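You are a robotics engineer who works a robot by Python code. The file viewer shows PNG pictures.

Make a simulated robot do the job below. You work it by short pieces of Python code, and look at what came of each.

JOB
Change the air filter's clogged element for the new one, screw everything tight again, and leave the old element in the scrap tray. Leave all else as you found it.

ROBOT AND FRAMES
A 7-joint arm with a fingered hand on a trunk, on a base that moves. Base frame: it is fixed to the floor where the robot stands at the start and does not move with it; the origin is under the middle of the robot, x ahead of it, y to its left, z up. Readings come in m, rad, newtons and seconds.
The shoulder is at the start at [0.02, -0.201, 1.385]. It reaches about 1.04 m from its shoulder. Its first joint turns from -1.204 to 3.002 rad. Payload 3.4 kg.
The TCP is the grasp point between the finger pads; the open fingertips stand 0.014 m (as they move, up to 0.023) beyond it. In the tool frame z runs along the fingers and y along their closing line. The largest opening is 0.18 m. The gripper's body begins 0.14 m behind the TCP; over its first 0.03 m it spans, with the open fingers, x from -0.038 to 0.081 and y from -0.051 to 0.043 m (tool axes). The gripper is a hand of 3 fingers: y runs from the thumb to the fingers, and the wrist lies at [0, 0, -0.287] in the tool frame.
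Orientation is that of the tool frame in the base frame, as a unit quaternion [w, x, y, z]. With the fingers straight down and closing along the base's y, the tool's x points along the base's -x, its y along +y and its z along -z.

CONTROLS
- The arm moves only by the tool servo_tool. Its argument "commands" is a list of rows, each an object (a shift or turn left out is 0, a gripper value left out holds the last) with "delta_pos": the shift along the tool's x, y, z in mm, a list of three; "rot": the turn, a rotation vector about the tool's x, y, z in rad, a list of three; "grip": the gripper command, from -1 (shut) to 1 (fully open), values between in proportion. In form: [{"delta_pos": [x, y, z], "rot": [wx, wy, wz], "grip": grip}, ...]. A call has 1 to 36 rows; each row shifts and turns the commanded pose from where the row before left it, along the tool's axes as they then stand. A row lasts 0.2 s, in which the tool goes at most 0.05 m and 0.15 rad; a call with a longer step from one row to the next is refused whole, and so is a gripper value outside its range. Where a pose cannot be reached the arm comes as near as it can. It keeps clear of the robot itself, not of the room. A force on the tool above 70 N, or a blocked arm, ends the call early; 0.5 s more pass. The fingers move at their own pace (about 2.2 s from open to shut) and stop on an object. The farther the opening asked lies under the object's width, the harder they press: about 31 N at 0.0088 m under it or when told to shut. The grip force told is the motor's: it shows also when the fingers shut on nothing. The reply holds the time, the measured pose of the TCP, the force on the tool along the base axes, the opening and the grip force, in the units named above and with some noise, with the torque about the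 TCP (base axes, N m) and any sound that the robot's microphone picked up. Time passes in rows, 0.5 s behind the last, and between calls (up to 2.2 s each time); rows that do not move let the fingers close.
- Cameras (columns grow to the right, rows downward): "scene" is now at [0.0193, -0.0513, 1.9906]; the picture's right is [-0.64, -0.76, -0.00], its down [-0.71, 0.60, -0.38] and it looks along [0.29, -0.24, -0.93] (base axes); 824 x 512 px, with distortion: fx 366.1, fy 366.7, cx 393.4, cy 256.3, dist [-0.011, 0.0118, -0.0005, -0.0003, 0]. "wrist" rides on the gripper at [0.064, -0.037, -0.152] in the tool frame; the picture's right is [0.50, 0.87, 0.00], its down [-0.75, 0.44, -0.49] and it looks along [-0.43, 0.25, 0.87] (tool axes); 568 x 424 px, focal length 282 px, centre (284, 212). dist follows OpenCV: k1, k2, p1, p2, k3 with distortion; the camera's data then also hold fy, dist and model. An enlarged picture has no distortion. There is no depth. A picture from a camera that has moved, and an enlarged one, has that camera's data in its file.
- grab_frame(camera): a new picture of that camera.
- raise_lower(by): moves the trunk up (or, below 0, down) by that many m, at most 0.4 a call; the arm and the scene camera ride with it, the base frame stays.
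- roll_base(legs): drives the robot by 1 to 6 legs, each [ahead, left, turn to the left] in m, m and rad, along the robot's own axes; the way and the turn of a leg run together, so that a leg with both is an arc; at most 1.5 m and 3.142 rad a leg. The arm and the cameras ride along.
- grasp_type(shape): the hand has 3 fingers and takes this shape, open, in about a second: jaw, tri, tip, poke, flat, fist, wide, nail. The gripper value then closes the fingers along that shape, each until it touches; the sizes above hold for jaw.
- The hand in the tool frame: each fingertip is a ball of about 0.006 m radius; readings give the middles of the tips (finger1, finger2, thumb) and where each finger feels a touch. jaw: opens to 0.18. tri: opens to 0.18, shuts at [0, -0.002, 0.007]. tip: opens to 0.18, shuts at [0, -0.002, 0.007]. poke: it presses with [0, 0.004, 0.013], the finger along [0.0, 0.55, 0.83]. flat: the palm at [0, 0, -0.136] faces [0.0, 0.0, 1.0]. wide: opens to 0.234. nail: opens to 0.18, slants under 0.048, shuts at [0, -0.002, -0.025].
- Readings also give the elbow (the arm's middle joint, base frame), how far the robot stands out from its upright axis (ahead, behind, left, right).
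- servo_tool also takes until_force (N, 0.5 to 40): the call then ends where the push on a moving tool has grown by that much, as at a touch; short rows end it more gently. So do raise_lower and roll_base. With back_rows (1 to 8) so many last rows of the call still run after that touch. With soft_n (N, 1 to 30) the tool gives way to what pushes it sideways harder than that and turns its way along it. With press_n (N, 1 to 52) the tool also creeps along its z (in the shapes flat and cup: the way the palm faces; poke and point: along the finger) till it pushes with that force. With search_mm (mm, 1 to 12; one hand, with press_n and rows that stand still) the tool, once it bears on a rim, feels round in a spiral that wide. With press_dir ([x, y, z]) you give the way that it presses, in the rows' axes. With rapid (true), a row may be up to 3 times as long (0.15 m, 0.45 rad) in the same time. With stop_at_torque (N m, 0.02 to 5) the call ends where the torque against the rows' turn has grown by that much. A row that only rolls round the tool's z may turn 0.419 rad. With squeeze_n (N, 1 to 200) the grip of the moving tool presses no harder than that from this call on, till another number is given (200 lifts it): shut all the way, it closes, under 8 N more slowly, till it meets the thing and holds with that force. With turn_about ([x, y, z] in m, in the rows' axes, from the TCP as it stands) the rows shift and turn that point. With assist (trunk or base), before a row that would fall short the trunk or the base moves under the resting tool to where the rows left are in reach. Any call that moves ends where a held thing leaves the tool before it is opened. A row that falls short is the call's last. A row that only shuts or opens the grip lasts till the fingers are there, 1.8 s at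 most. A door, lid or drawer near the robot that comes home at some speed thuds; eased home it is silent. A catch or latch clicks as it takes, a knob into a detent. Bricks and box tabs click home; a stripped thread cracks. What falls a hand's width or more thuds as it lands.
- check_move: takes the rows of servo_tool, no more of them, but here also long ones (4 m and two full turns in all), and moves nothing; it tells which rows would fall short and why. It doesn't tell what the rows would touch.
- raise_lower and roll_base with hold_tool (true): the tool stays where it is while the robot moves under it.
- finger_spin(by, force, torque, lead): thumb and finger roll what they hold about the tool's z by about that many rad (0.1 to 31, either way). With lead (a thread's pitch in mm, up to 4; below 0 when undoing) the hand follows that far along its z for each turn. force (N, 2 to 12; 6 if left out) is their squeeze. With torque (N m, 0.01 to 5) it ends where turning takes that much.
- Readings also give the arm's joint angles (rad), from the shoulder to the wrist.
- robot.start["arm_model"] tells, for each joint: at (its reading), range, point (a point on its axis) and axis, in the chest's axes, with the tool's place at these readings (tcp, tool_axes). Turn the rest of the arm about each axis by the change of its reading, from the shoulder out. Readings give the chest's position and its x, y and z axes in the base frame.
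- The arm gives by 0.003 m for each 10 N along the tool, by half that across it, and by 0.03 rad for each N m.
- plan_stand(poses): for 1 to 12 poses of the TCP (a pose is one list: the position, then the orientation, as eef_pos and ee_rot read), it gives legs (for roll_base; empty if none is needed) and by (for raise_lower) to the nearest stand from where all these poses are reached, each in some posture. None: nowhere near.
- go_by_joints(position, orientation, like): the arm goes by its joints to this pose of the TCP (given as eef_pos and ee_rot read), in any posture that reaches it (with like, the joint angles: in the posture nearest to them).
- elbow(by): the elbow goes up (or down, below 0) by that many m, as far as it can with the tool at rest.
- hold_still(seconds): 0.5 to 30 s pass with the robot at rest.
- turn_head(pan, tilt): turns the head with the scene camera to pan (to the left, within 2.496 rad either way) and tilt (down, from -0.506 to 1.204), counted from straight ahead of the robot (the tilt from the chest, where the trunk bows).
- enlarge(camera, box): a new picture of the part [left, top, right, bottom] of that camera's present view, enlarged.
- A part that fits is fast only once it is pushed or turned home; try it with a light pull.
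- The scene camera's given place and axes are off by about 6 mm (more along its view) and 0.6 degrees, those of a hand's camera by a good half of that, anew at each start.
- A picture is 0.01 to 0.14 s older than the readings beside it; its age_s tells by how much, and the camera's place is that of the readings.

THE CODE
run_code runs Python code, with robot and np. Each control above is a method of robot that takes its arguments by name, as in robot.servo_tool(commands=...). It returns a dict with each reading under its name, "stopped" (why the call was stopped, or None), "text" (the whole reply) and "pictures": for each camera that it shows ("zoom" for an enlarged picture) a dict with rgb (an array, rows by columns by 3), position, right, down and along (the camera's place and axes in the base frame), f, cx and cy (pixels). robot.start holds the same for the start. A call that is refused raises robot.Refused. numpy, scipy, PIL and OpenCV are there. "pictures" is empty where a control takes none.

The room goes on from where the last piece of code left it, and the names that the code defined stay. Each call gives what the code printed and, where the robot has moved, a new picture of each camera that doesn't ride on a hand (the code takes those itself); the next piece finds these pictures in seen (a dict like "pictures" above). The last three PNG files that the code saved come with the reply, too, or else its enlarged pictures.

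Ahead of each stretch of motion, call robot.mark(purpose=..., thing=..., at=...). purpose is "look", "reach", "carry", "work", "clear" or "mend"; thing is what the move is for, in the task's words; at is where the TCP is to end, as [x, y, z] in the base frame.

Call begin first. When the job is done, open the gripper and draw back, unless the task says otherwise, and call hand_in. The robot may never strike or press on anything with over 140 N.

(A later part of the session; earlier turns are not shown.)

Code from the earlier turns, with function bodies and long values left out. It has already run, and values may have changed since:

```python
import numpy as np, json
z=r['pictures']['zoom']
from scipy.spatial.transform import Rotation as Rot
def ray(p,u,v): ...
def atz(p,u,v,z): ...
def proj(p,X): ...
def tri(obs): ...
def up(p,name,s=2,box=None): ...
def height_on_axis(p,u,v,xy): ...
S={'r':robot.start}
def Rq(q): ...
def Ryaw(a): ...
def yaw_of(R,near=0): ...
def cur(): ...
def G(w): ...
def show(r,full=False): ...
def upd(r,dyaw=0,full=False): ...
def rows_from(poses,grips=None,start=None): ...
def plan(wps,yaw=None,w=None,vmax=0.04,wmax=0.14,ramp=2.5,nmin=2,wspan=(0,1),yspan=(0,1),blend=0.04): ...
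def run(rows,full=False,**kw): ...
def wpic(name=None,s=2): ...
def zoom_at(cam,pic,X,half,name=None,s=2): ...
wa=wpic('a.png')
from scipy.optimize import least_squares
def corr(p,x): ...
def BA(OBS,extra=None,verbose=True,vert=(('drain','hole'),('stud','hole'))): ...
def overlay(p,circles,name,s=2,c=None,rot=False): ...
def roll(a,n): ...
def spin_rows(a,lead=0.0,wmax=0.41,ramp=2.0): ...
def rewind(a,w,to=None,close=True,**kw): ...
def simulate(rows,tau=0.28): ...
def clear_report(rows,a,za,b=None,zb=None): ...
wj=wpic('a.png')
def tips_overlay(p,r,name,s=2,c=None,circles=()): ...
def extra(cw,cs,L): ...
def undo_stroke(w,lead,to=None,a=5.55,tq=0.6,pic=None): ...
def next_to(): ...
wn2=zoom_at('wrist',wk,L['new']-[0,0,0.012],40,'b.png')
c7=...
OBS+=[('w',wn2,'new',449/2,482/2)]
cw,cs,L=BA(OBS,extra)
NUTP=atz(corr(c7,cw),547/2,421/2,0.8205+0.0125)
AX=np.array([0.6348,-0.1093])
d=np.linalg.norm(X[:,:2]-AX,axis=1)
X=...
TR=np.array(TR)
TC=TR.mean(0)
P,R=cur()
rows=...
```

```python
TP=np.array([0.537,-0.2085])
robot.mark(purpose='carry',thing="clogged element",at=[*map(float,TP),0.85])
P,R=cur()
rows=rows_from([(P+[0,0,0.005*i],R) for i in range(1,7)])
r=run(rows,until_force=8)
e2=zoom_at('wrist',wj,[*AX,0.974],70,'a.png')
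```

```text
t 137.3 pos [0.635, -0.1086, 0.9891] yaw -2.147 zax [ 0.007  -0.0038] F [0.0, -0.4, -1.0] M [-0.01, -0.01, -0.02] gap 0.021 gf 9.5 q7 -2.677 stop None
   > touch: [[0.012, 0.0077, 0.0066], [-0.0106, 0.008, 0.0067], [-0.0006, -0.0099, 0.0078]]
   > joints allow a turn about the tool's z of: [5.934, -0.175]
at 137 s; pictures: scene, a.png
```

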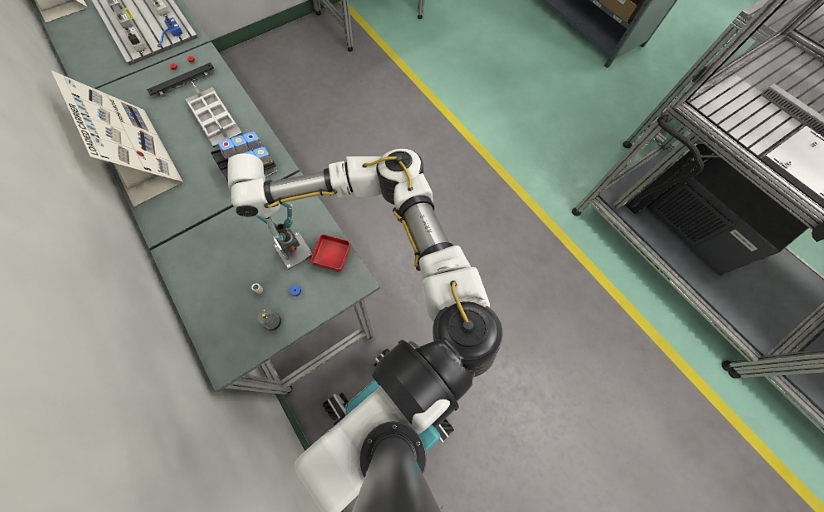

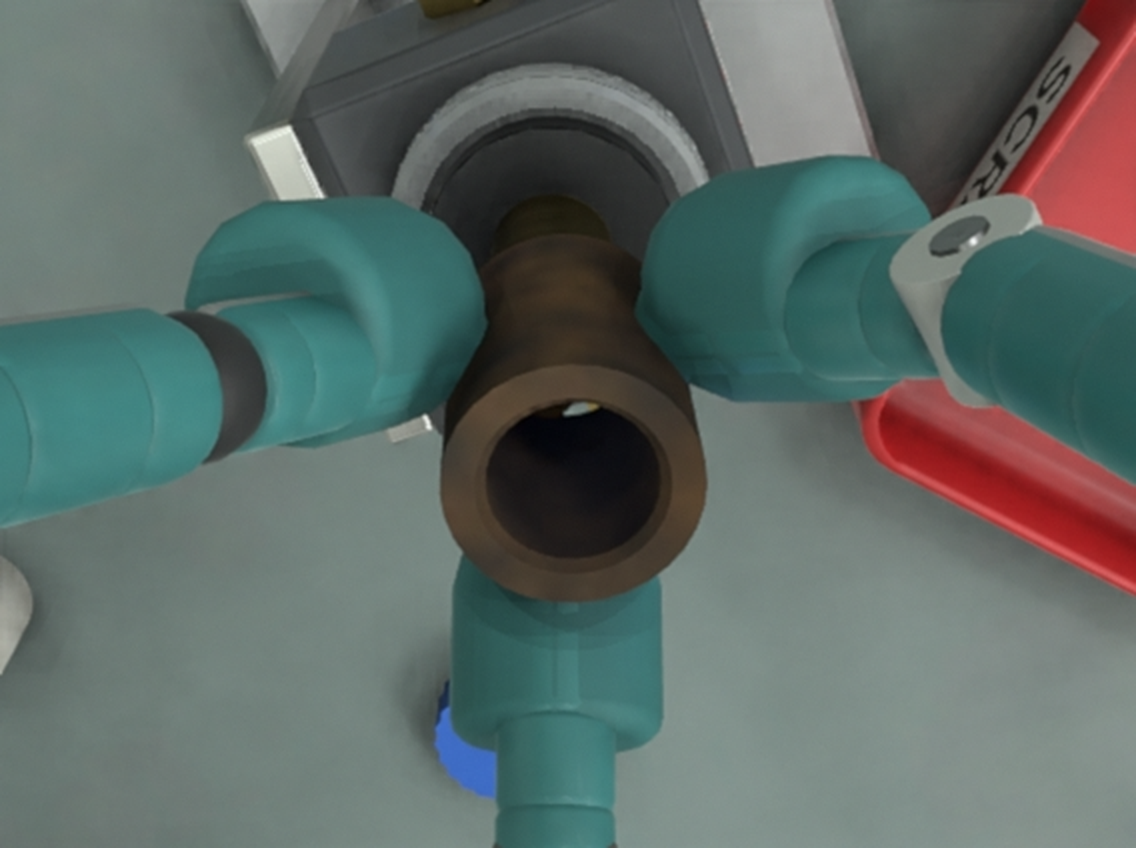

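```python
P,R=cur()
rows=plan([[P[0],P[1],1.06],[*TP,1.02],[*TP,0.862]],yaw=-1.62,vmax=0.025,blend=0.036,ramp=4,yspan=(0.15,0.8))
X=clear_report(rows,P,[1.006,1.01,1.015],TP,[0.9,0.87]); print(len(rows),robot.check_move(commands=rows)['text'])
d=np.linalg.norm(X[:,:2]-AX,axis=1); print([(float(round(a,3)),float(round(b,3))) for a,b in zip(d[::20],X[::20,2])])
run(rows)
wl=wpic('a.png')
sz=zoom_at('scene',seen['scene'],[*AX,0.94],18,'c.png',1.8)
```

```text
leaving: at z 1.006 off by 0.1 mm
leaving: at z 1.010 off by 0.2 mm
leaving: at z 1.015 off by 0.6 mm
arriving: at z 0.900 off by 0.5 mm
arriving: at z 0.870 off by 0.1 mm
18 every row is in reach
fingertips at the last pose, as now bent (base frame): [[0.528, -0.224, 0.854], [0.526, -0.194, 0.854], [0.55, -0.208, 0.854]]
[(0.001, 0.989), (0.001, 0.99), (0.001, 0.994), (0.001, 1.003), (0.0, 1.016), (0.006, 1.032), (0.021, 1.041), (0.04, 1.042), (0.061, 1.039), (0.084, 1.034), (0.106, 1.025), (0.122, 1.01), (0.131, 0.99), (0.135, 0.968), (0.137, 0.944), (0.138, 0.921), (0.139, 0.9), (0.139, 0.884), (0.139, 0.873), (0.139, 0.867), (0.139, 0.865)]
t 141.3 pos [0.5367, -0.208, 0.861] yaw -1.613 zax [-0.0042 -0.0015] F [0.5, 0.4, -0.3] M [-0.03, 0.01, 0.01] gap 0.0214 gf 9.6 q7 -2.117 stop None
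   > touch: [[0.0117, 0.0073, 0.0077], [-0.0117, 0.0075, 0.0071], [0.0002, -0.011, 0.0073]]
   > joints allow a turn about the tool's z of: [6.283, -0.873]
at 141 s; pictures: scene, a.png, c.png
```

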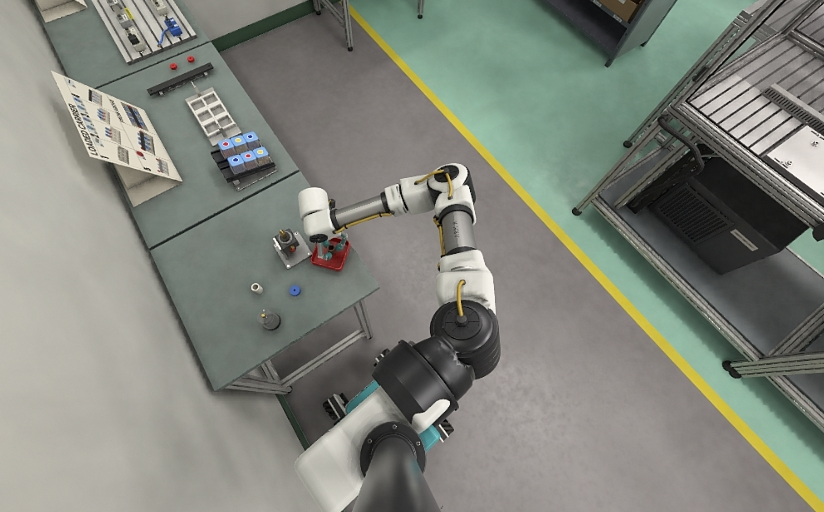

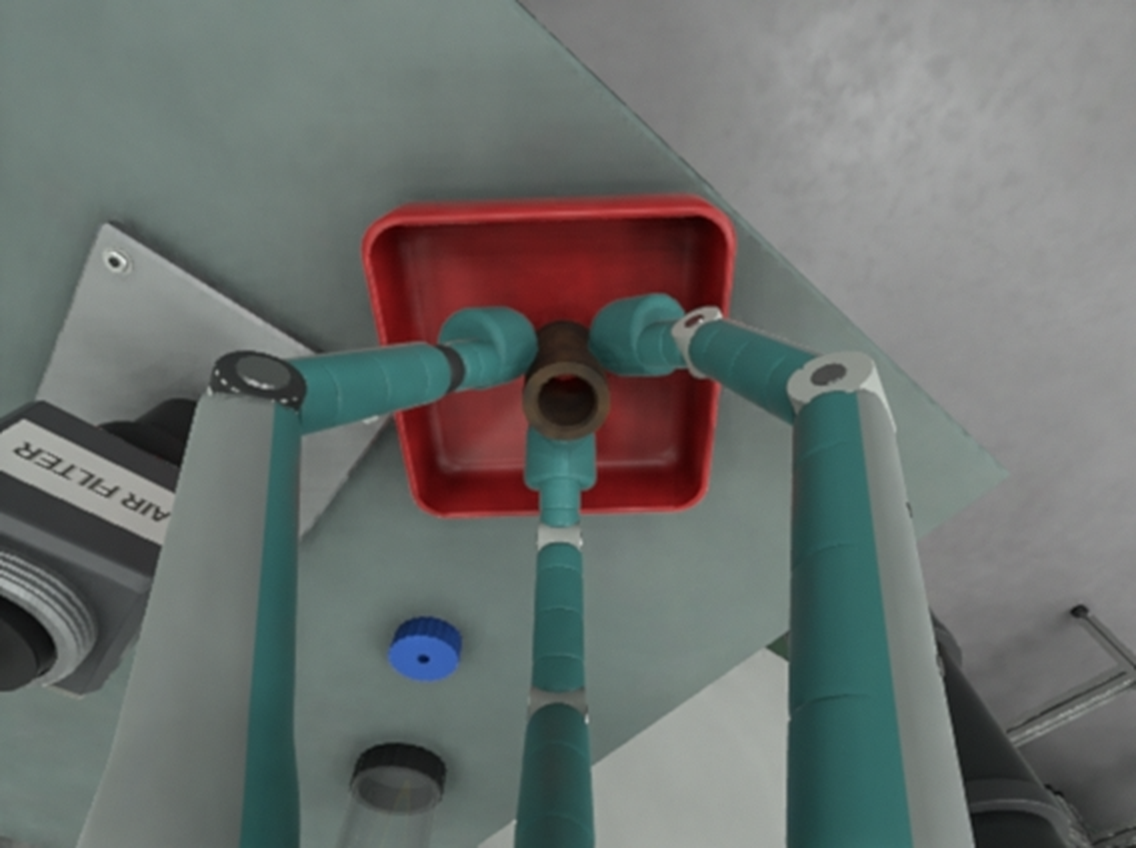

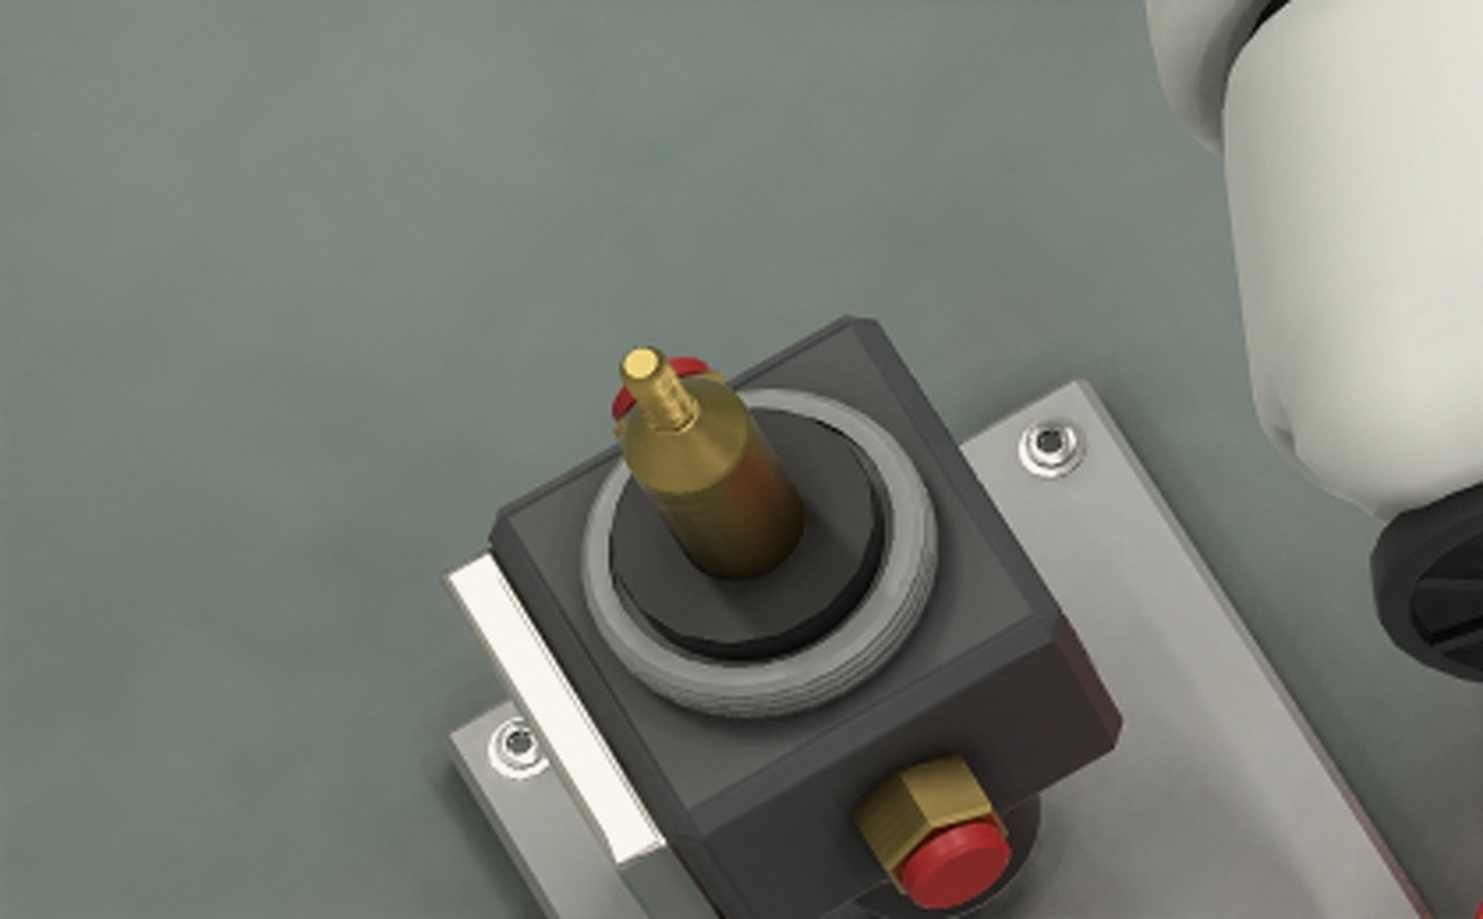

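```python
r=run([{'delta_pos':[0,0,3.0]}]*7,until_force=2.5)
if r['stopped']:
    robot.mark(purpose='clear',thing="clogged element",at=[*map(float,TP),0.92])
    run([{'grip':G(0.037)}])
e3=zoom_at('wrist',wj,[*AX,0.974],90,'a.png')
```

```text
t 143.1 pos [0.5374, -0.2071, 0.8492] yaw -1.613 zax [-0.0042 -0.0015] F [0.2, -0.3, 0.5] M [0.0, -0.01, 0.02] gap 0.0213 gf 11.8 q7 -2.121 stop stopped in row 7: the force on the tool changed by as much as was asked; the commanded pose now lies on the row's line, as far along as the tool got
   > touch: [[0.0117, 0.0073, 0.0066], [-0.0106, 0.0068, 0.0054], [0.0007, -0.0109, 0.007]]
   > joints allow a turn about the tool's z of: [6.283, -0.873]
   > stopped in row 7: the force on the tool changed by as much as was asked; the commanded pose now lies on the row's line, as far along as the tool got
t 144.4 pos [0.5374, -0.2071, 0.8493] yaw -1.613 zax [-0.0028 -0.0001] F [-0.5, 0.5, -0.1] M [0.0, 0.02, 0.04] gap 0.0363 gf 0.1 q7 -2.121 stop None
   > mean force: [-0.04, 0.22, 0.1]
   > joints allow a turn about the tool's z of: [6.283, -0.873]
at 144 s; pictures: scene, a.png
```

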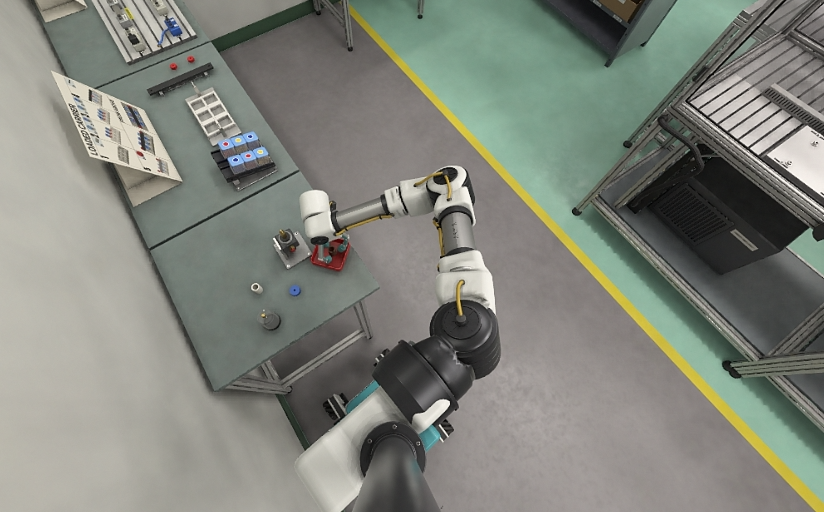

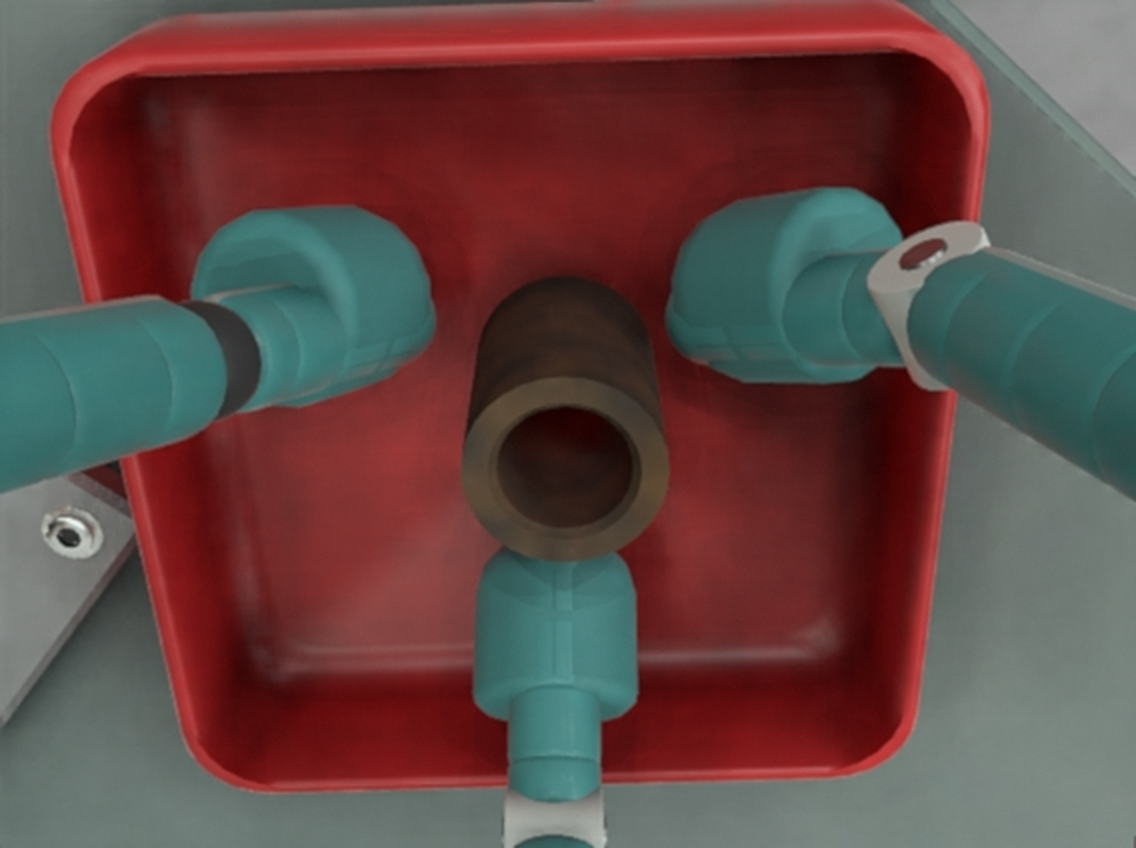

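```python
NE=np.array([0.5882,0.0614])
robot.mark(purpose='reach',thing="new element",at=[*map(float,NE),0.847])
P,R=cur()
rows=plan([[P[0],P[1],0.99],[*NE,0.98],[*NE,0.847]],w=0.05,wspan=(0.3,1),vmax=0.032,blend=0.06,ramp=4.5)
X=clear_report(rows,P,[0.875,0.885],NE,[0.88,0.872,0.86]); print(len(rows),robot.check_move(commands=rows)['text'])
d=np.linalg.norm(X[:,:2]-AX,axis=1); print([(float(round(a,3)),float(round(b,3))) for a,b in zip(d[::20],X[::20,2])])
```

```text
leaving: at z 0.875 off by 0.0 mm
leaving: at z 0.885 off by 0.0 mm
arriving: at z 0.880 off by 2.1 mm
arriving: at z 0.872 off by 1.5 mm
arriving: at z 0.860 off by 0.7 mm
21 every row is in reach
fingertips at the last pose, as now bent (base frame): [[0.575, 0.038, 0.839], [0.572, 0.082, 0.84], [0.611, 0.061, 0.84]]
[(0.138, 0.849), (0.138, 0.85), (0.138, 0.855), (0.138, 0.864), (0.138, 0.879), (0.138, 0.901), (0.136, 0.927), (0.129, 0.951), (0.115, 0.969), (0.099, 0.978), (0.085, 0.982), (0.078, 0.984), (0.081, 0.984), (0.095, 0.983), (0.115, 0.981), (0.137, 0.974), (0.155, 0.958), (0.166, 0.935), (0.172, 0.91), (0.174, 0.888), (0.176, 0.871), (0.176, 0.859), (0.177, 0.853), (0.177, 0.85)]
at 144 s; pictures: scene
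```

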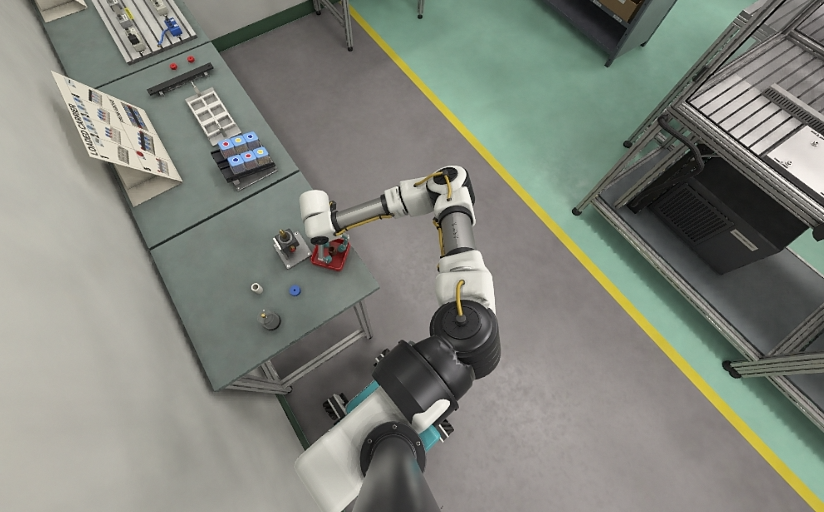

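```python
run(rows)
n0=zoom_at('wrist',wj,[*AX,0.974],70,'a.png')
```

```text
t 149.1 pos [0.5852, 0.0602, 0.8473] yaw -1.613 zax [-0.0042 -0.0015] F [0.3, 0.1, -0.3] M [0.01, -0.01, 0.01] gap 0.049 gf 0.0 q7 -1.965 stop None
   > joints allow a turn about the tool's z of: [5.76, -1.047]
at 149 s; pictures: scene, a.png
```

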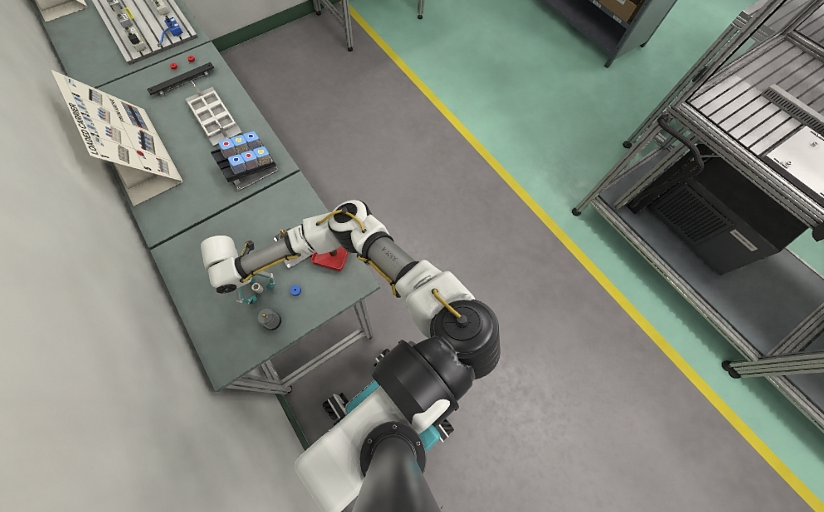

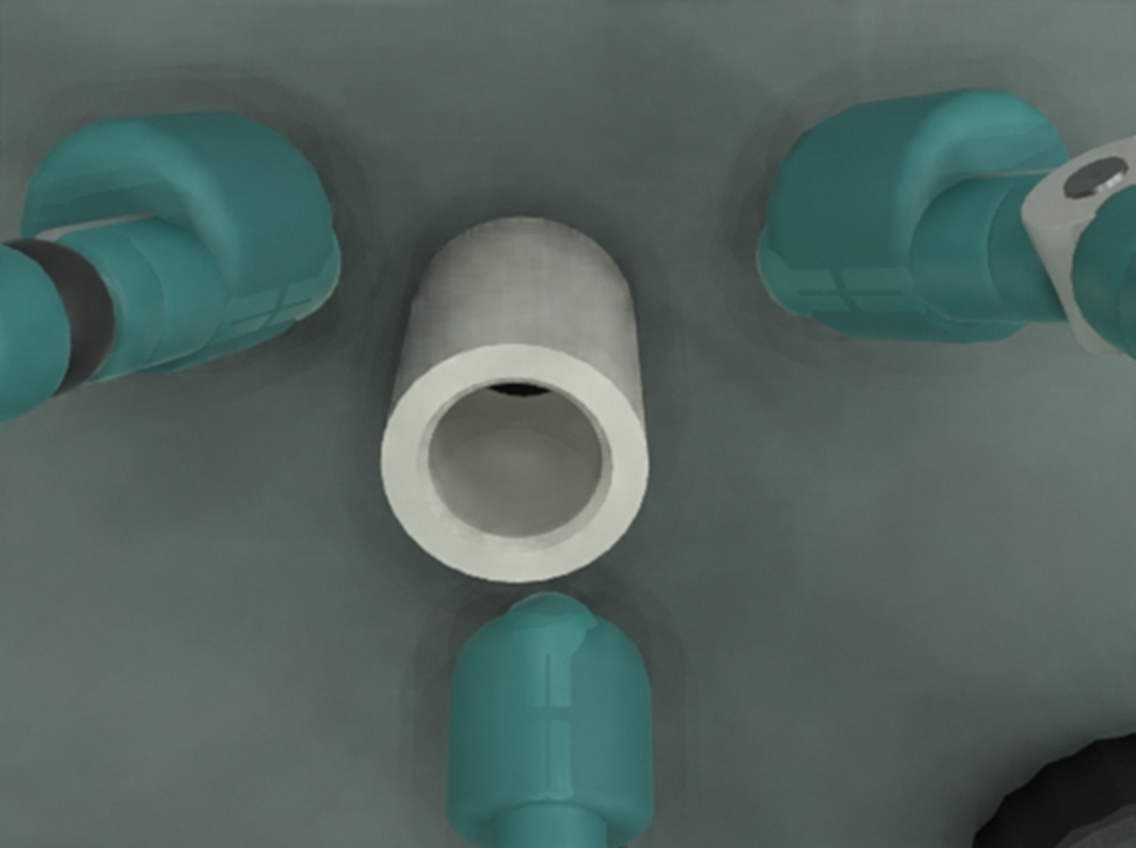

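```python
q=corr(n0,cw); a=atz(q,515/2,463/2,0.8578); b=atz(q,551/2,478/2,0.8578); print(a,b,a-b, cur()[0])
P,R=cur()
rows=rows_from([(P+(a-b),R)])+[{},{'grip':-1},{},{}]
run(rows,squeeze_n=14)
n1=zoom_at('wrist',wj,[*AX,0.974],70,'a.png')
```

```text
[0.5879 0.0616 0.8578] [0.5841 0.0611 0.8578] [0.0038 0.0005 0.    ] [0.5852 0.0602 0.8473]
t 151.4 pos [0.5887, 0.0603, 0.8466] yaw -1.613 zax [-0.0042 -0.0015] F [-0.6, -0.7, -0.2] M [-0.02, 0.01, -0.04] gap 0.0226 gf 14.1 q7 -1.979 stop None
   > mean force: [0.18, -0.12, 0.08]
   > touch: [[0.0124, 0.0068, 0.0067], [-0.0103, 0.006, 0.0069], [-0.0003, -0.0129, 0.006]]
   > joints allow a turn about the tool's z of: [5.585, -1.047]
at 151 s; pictures: scene, a.png
```

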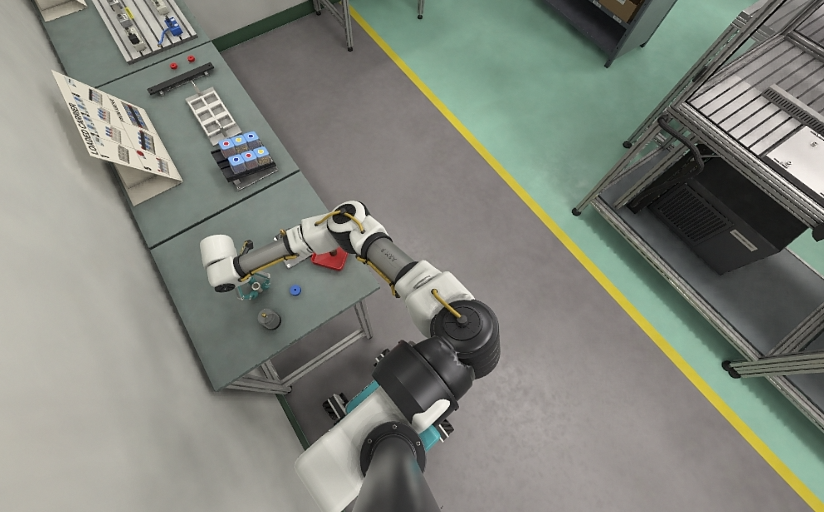

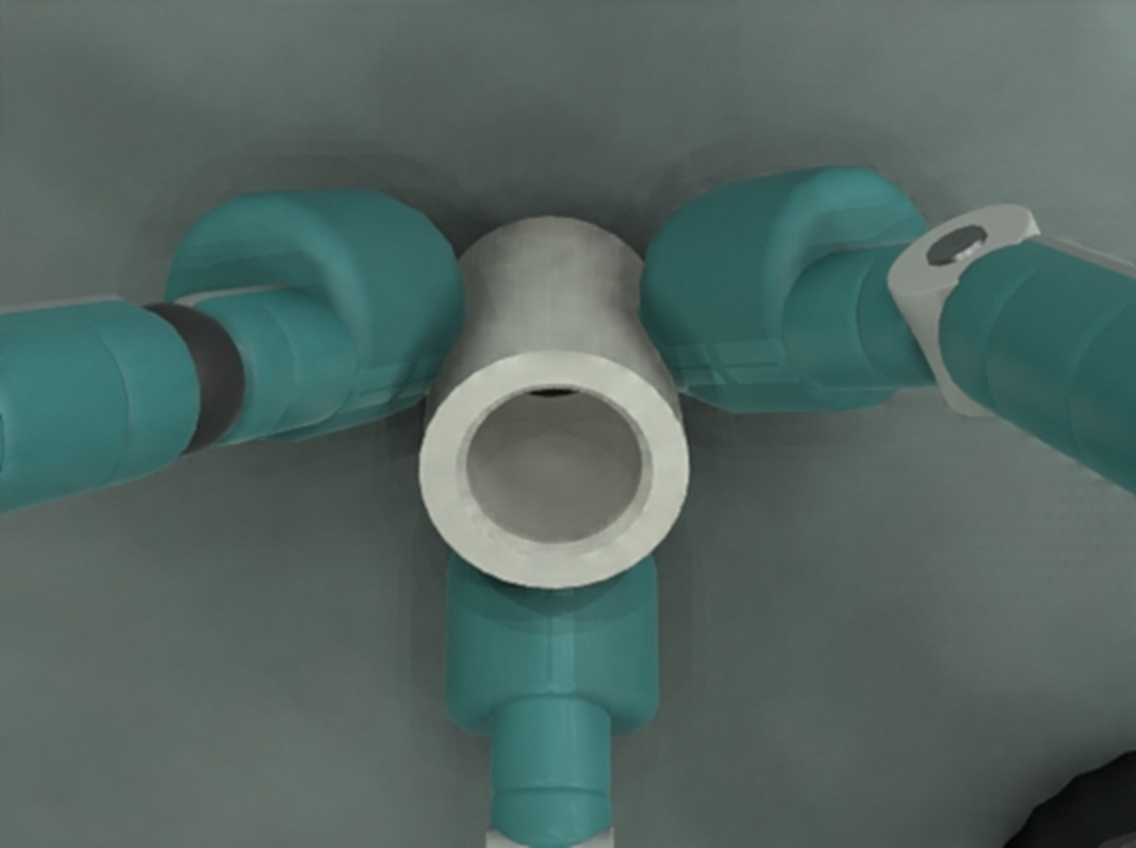

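```python
robot.mark(purpose='carry',thing="new element",at=[*map(float,AX),0.9585])
P,R=cur()
rows=plan([[P[0],P[1],1.03],[*AX,1.05],[*AX,1.014]],yaw=-2.147,vmax=0.028,blend=0.06,ramp=4,yspan=(0.1,0.9))
X=clear_report(rows,P,[0.86],AX,[1.02,1.016]); print(len(rows),robot.check_move(commands=rows)['text'])
d=np.linalg.norm(X[:,:2]-AX,axis=1); print([(float(round(a,3)),float(round(b,3))) for a,b in zip(d[::20],X[::20,2])])
run(rows)
n2=zoom_at('wrist',wj,[*AX,0.974],70,'a.png'); wm=wpic()
n2b=robot.enlarge(camera='wrist',box=[210,75,350,180])['pictures']['zoom']; up(n2b,'b.png')
sz=zoom_at('scene',seen['scene'],[*AX,0.97],18,'c.png',1.8)
```

```text
leaving: at z 0.860 off by 0.0 mm
arriving: at z 1.020 off by 4.9 mm
arriving: at z 1.016 off by 1.6 mm
17 every row is in reach
fingertips at the last pose, as now bent (base frame): [[0.636, -0.126, 1.007], [0.622, -0.103, 1.007], [0.65, -0.1, 1.008]]
[(0.176, 0.847), (0.176, 0.848), (0.176, 0.852), (0.176, 0.862), (0.176, 0.877), (0.176, 0.898), (0.176, 0.923), (0.175, 0.949), (0.172, 0.975), (0.163, 0.999), (0.146, 1.016), (0.124, 1.028), (0.099, 1.035), (0.073, 1.039), (0.047, 1.04), (0.026, 1.036), (0.013, 1.029), (0.006, 1.022), (0.003, 1.018), (0.001, 1.016)]
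t 155.3 pos [0.6364, -0.1089, 1.0144] yaw -2.150 zax [0.0019 0.0035] F [-0.5, 0.1, -0.6] M [0.03, -0.01, 0.03] gap 0.0231 gf 13.8 q7 -2.677 stop None
   > touch: [[0.0122, 0.0053, 0.0071], [-0.0101, 0.0061, 0.0072], [0.0008, -0.0133, 0.0063]]
   > joints allow a turn about the tool's z of: [5.76, -0.175]
at 155 s; pictures: scene, a.png, b.png, c.png
```

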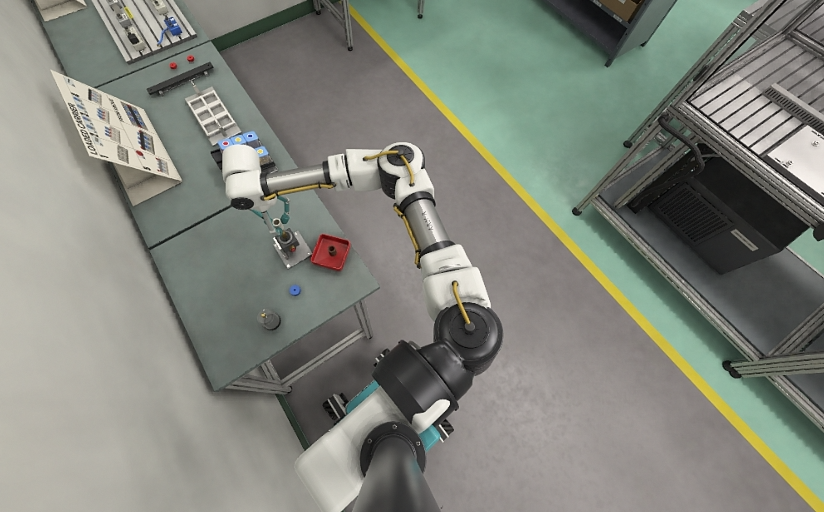

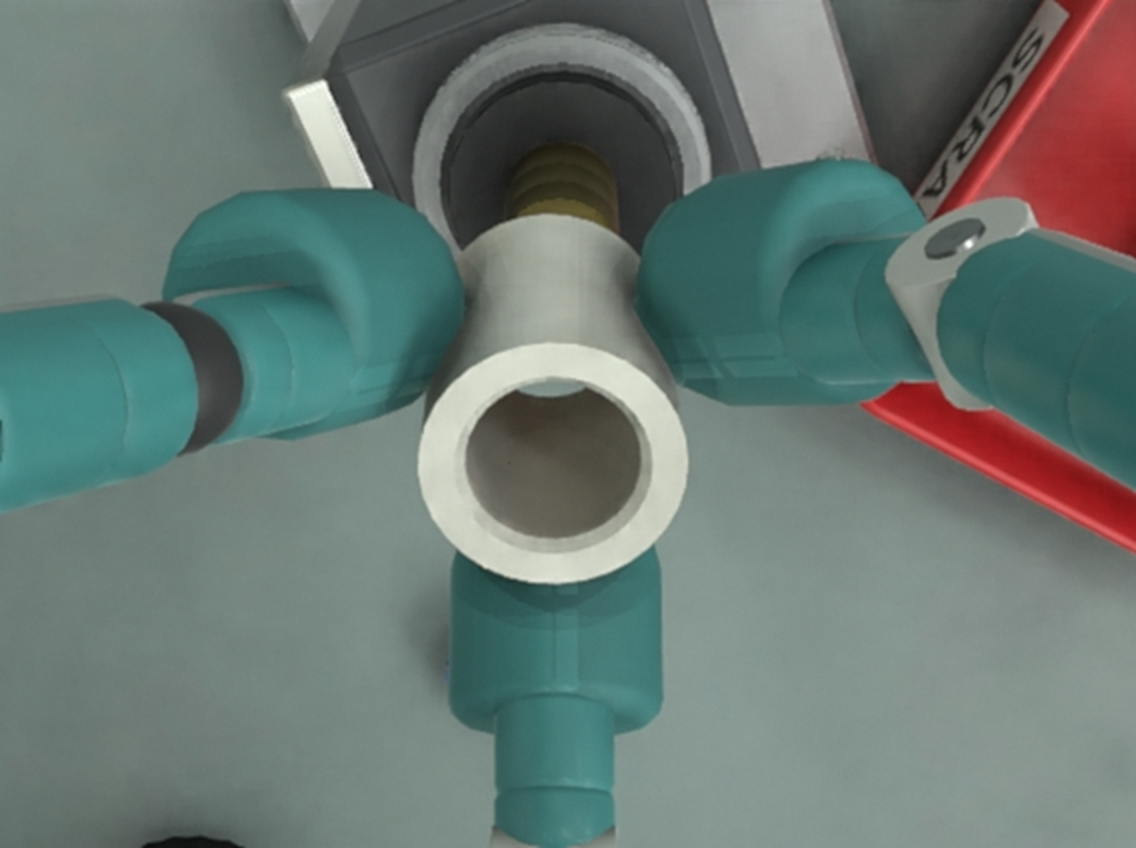

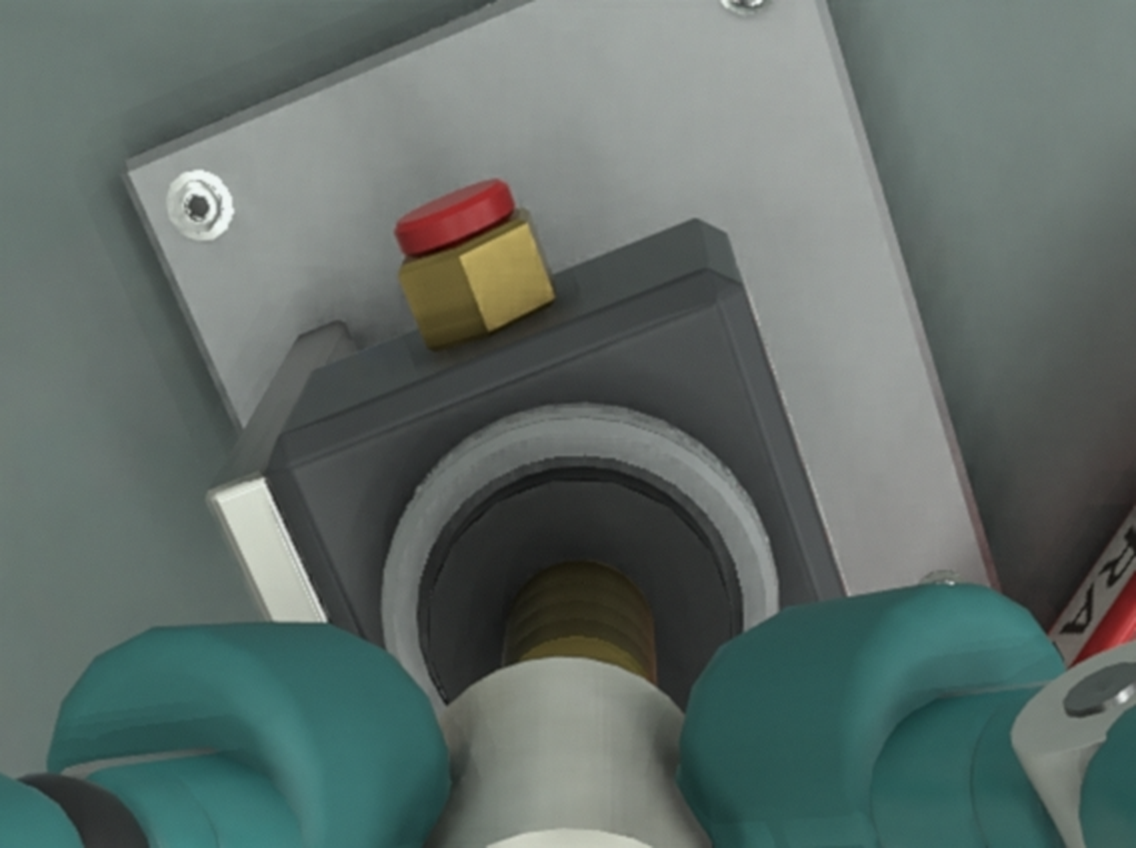

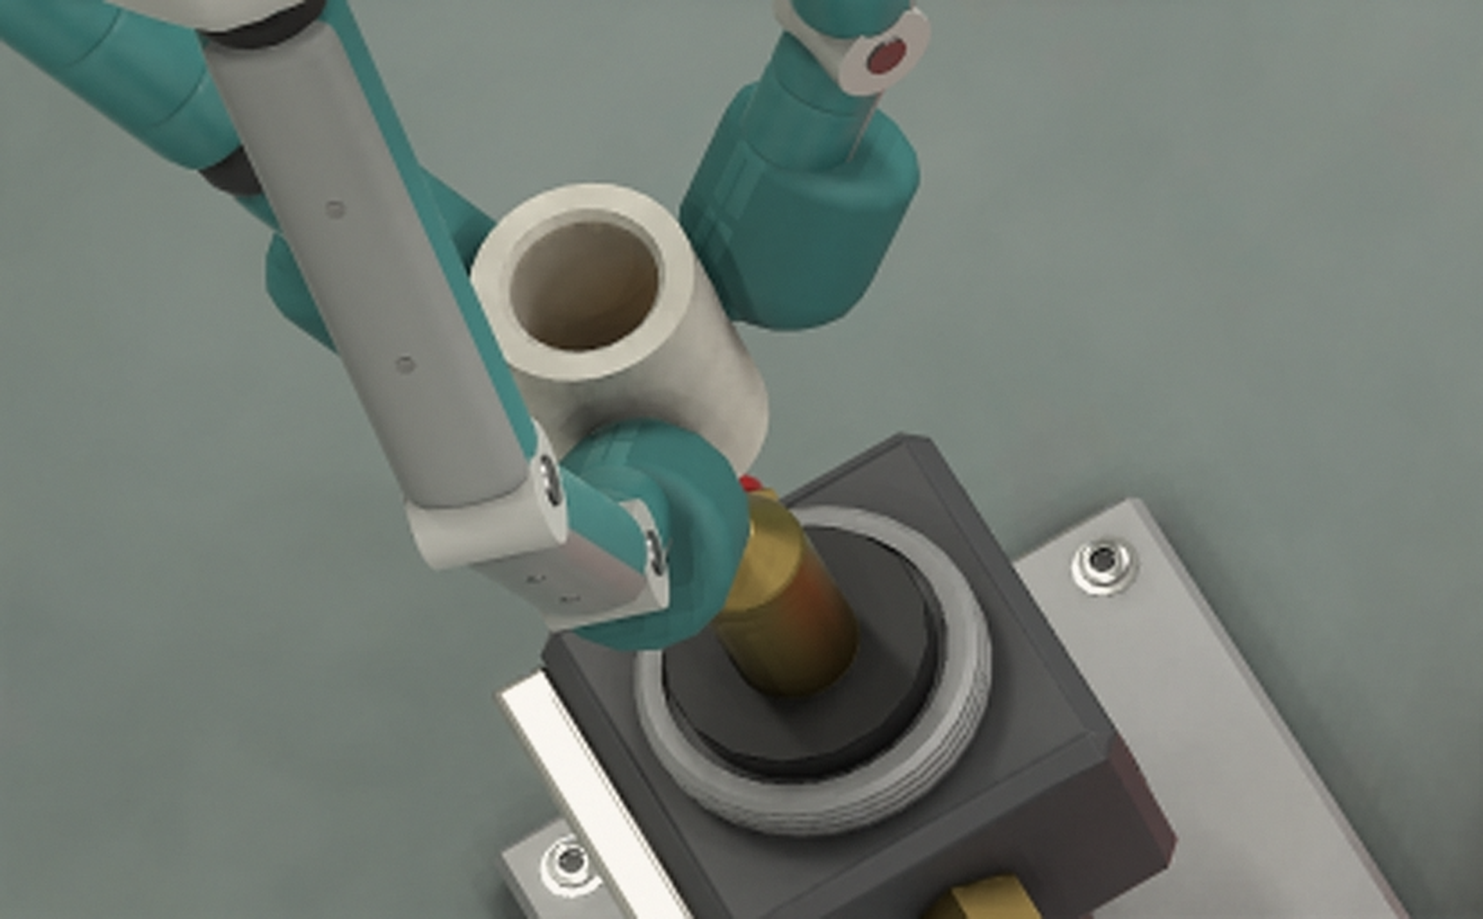

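```python
q=corr(n2,cw); qb=corr(n2b,cw)
print('s2',atz(qb,199/2,206/2,L['s2'][2]),L['s2'])
zt=cur()[0][2]+0.0112
print('top',atz(q,553/2,460/2,zt))
def fitc(q,pts,zz,s=2,r=None):
    X=np.array([atz(q,u/s,v/s,zz)[:2] for u,v in pts])
    f=lambda x: np.linalg.norm(X-x[:2],axis=1)-(x[2] if r is None else r)
    o=least_squares(f,np.r_[X.mean(0),0.01]); return o.x, np.abs(o.fun).max()
print('top',fitc(q,[(418,455),(553,343),(688,460),(555,583),(460,375),(650,548)],zt))
print('bottom',fitc(q,[(553,214),(500,226),(610,230),(470,247),(635,252)],zt-0.036,r=0.013))
print('disc',fitc(qb,[(578,480),(428,620),(730,610),(470,525),(690,523)],0.934))
h=L['hole']; overlay(n2b,[(h[0],h[1],0.934,0.0075),(h[0],h[1],0.934,0.0175),(h[0],h[1],0.928,0.0218),(h[0],h[1],0.96,0.0075)],'a.png',2,cw)
```

```text
s2 [ 0.6842 -0.0735  0.8323] [ 0.6845 -0.0734  0.8323]
top [ 0.6376 -0.1107  1.0256]
top (array([ 0.6368, -0.1103,  0.013 ]), np.float64(6.0329281995244455e-05))
bottom (array([ 0.6372, -0.1097,  0.01  ]), np.float64(0.00014294149893824895))
disc (array([ 0.6344, -0.1091,  0.0163]), np.float64(0.00017282261404752766))
at 155 s; pictures: a.png
```

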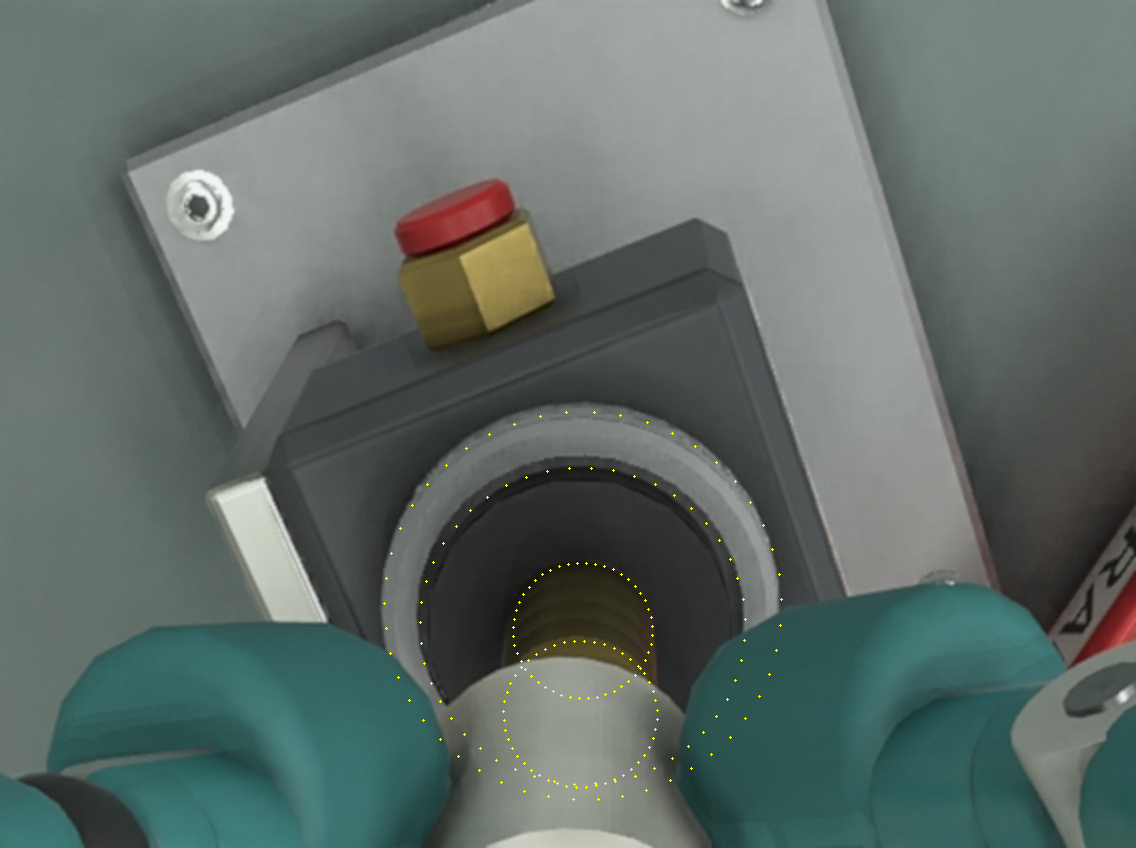

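```python
P,R=cur(); dxy=np.array([-0.0026,0.0008,0])
poses=[(P+dxy*min(1,i/2)+[0,0,-0.005*i],R) for i in range(1,11)]+[(P+dxy+[0,0,-0.05-0.003*i],R) for i in range(1,6)]
r=run(rows_from(poses),until_force=4)
n3=zoom_at('wrist',wj,[*AX,0.974],70,'a.png')
```

```text
t 158.8 pos [0.6341, -0.1085, 0.9572] yaw -2.150 zax [0.0001 0.0045] F [-0.4, -0.2, 2.3] M [-0.01, -0.02, 0.0] gap 0.0222 gf 13.8 q7 -2.69 stop stopped in row 15: the force on the tool changed by as much as was asked; the commanded pose now lies on the row's line, as far along as the tool got
   > touch: [[0.012, 0.0059, 0.007], [-0.0107, 0.0057, 0.0069], [0.0008, -0.013, 0.0072]]
   > joints allow a turn about the tool's z of: [6.283, -0.175]
   > stopped in row 15: the force on the tool changed by as much as was asked; the commanded pose now lies on the row's line, as far along as the tool got
at 159 s; pictures: scene, a.png
```

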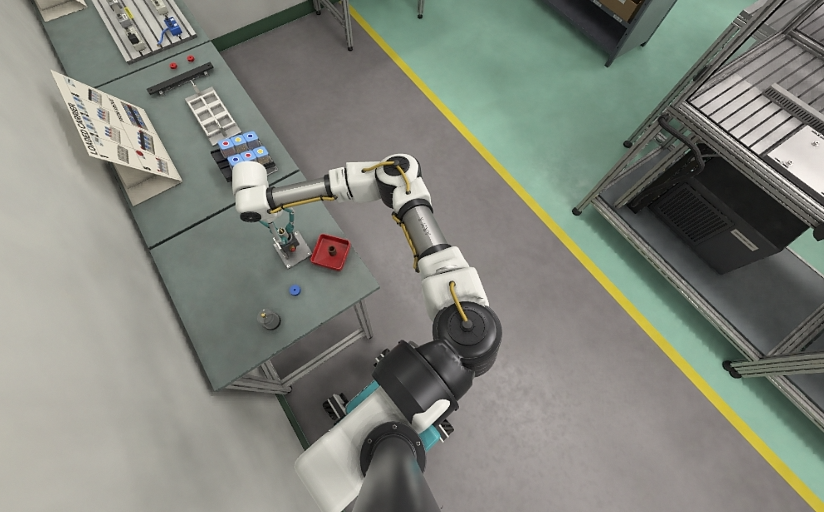

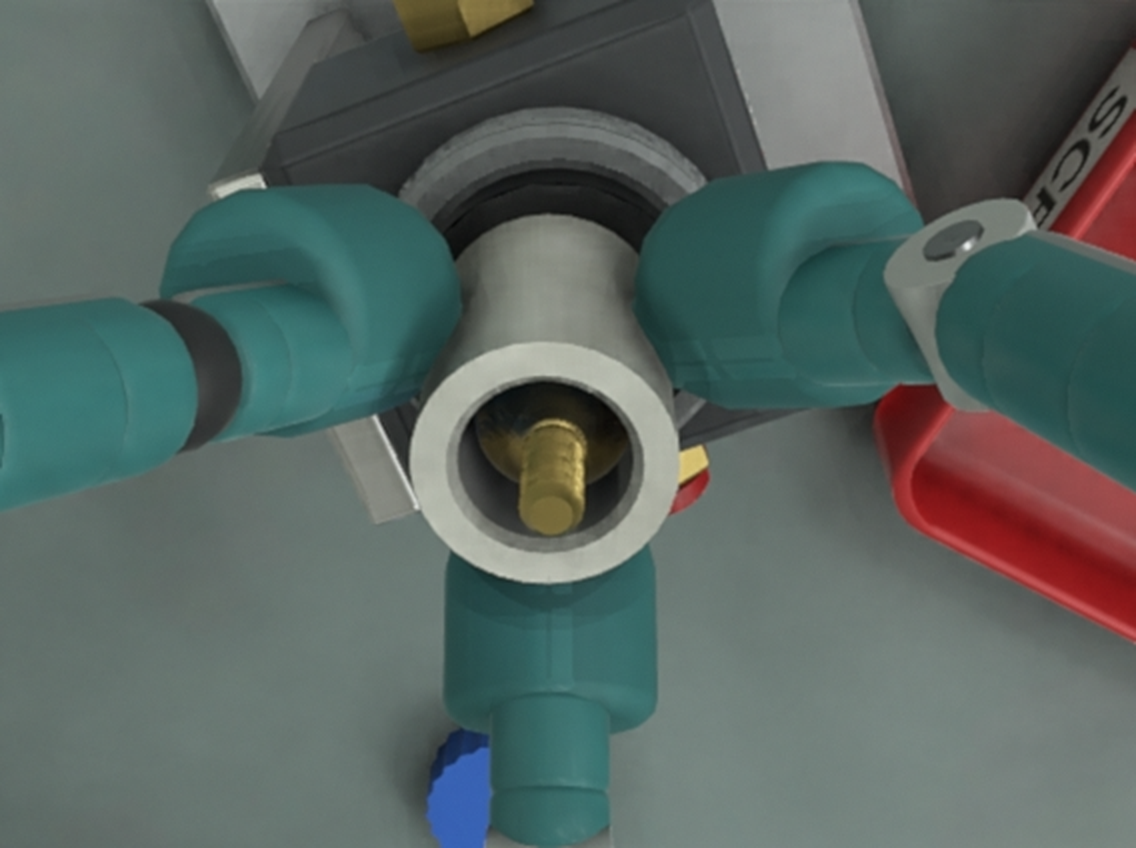

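```python
robot.mark(purpose='clear',thing="new element",at=[*map(float,AX),1.02])
run([{'grip':G(0.052)}])
n4=zoom_at('wrist',wj,[*AX,0.974],70,'a.png')
robot.mark(purpose='reach',thing="baffle nut",at=[float(NUTP[0]),float(NUTP[1]),0.836])
P,R=cur()
rows=plan([[P[0],P[1],1.045],[*NUTP[:2],1.01],[*NUTP[:2],0.8385]],vmax=0.028,blend=0.045,ramp=4.5)
X=clear_report(rows,P,[0.985,0.995,1.0],NUTP,[0.86,0.85]); print(len(rows),robot.check_move(commands=rows)['text'])
d=np.linalg.norm(X[:,:2]-AX,axis=1); print([(float(round(a,3)),float(round(b,3))) for a,b in zip(d[::20],X[::20,2])])
```

```text
t 160.1 pos [0.6342, -0.1066, 0.9573] yaw -2.150 zax [0.0001 0.0045] F [-0.5, -0.3, 0.7] M [0.02, 0.0, 0.0] gap 0.0519 gf 0.0 q7 -2.688 stop None
   > mean force: [-0.04, -0.14, 0.7]
   > joints allow a turn about the tool's z of: [6.283, -0.175]
leaving: at z 0.985 off by 0.1 mm
leaving: at z 0.995 off by 1.5 mm
leaving: at z 1.000 off by 2.7 mm
arriving: at z 0.860 off by 0.3 mm
arriving: at z 0.850 off by 0.1 mm
18 every row is in reach
fingertips at the last pose, as now bent (base frame): [[0.508, -0.066, 0.831], [0.477, -0.019, 0.831], [0.533, -0.016, 0.831]]
[(0.003, 0.957), (0.003, 0.958), (0.003, 0.962), (0.003, 0.971), (0.003, 0.985), (0.006, 1.004), (0.018, 1.019), (0.037, 1.026), (0.061, 1.026), (0.086, 1.022), (0.11, 1.013), (0.129, 0.997), (0.14, 0.975), (0.145, 0.951), (0.148, 0.924), (0.149, 0.899), (0.149, 0.877), (0.15, 0.861), (0.15, 0.85), (0.15, 0.844), (0.15, 0.841)]
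at 160 s; pictures: scene, a.png
```

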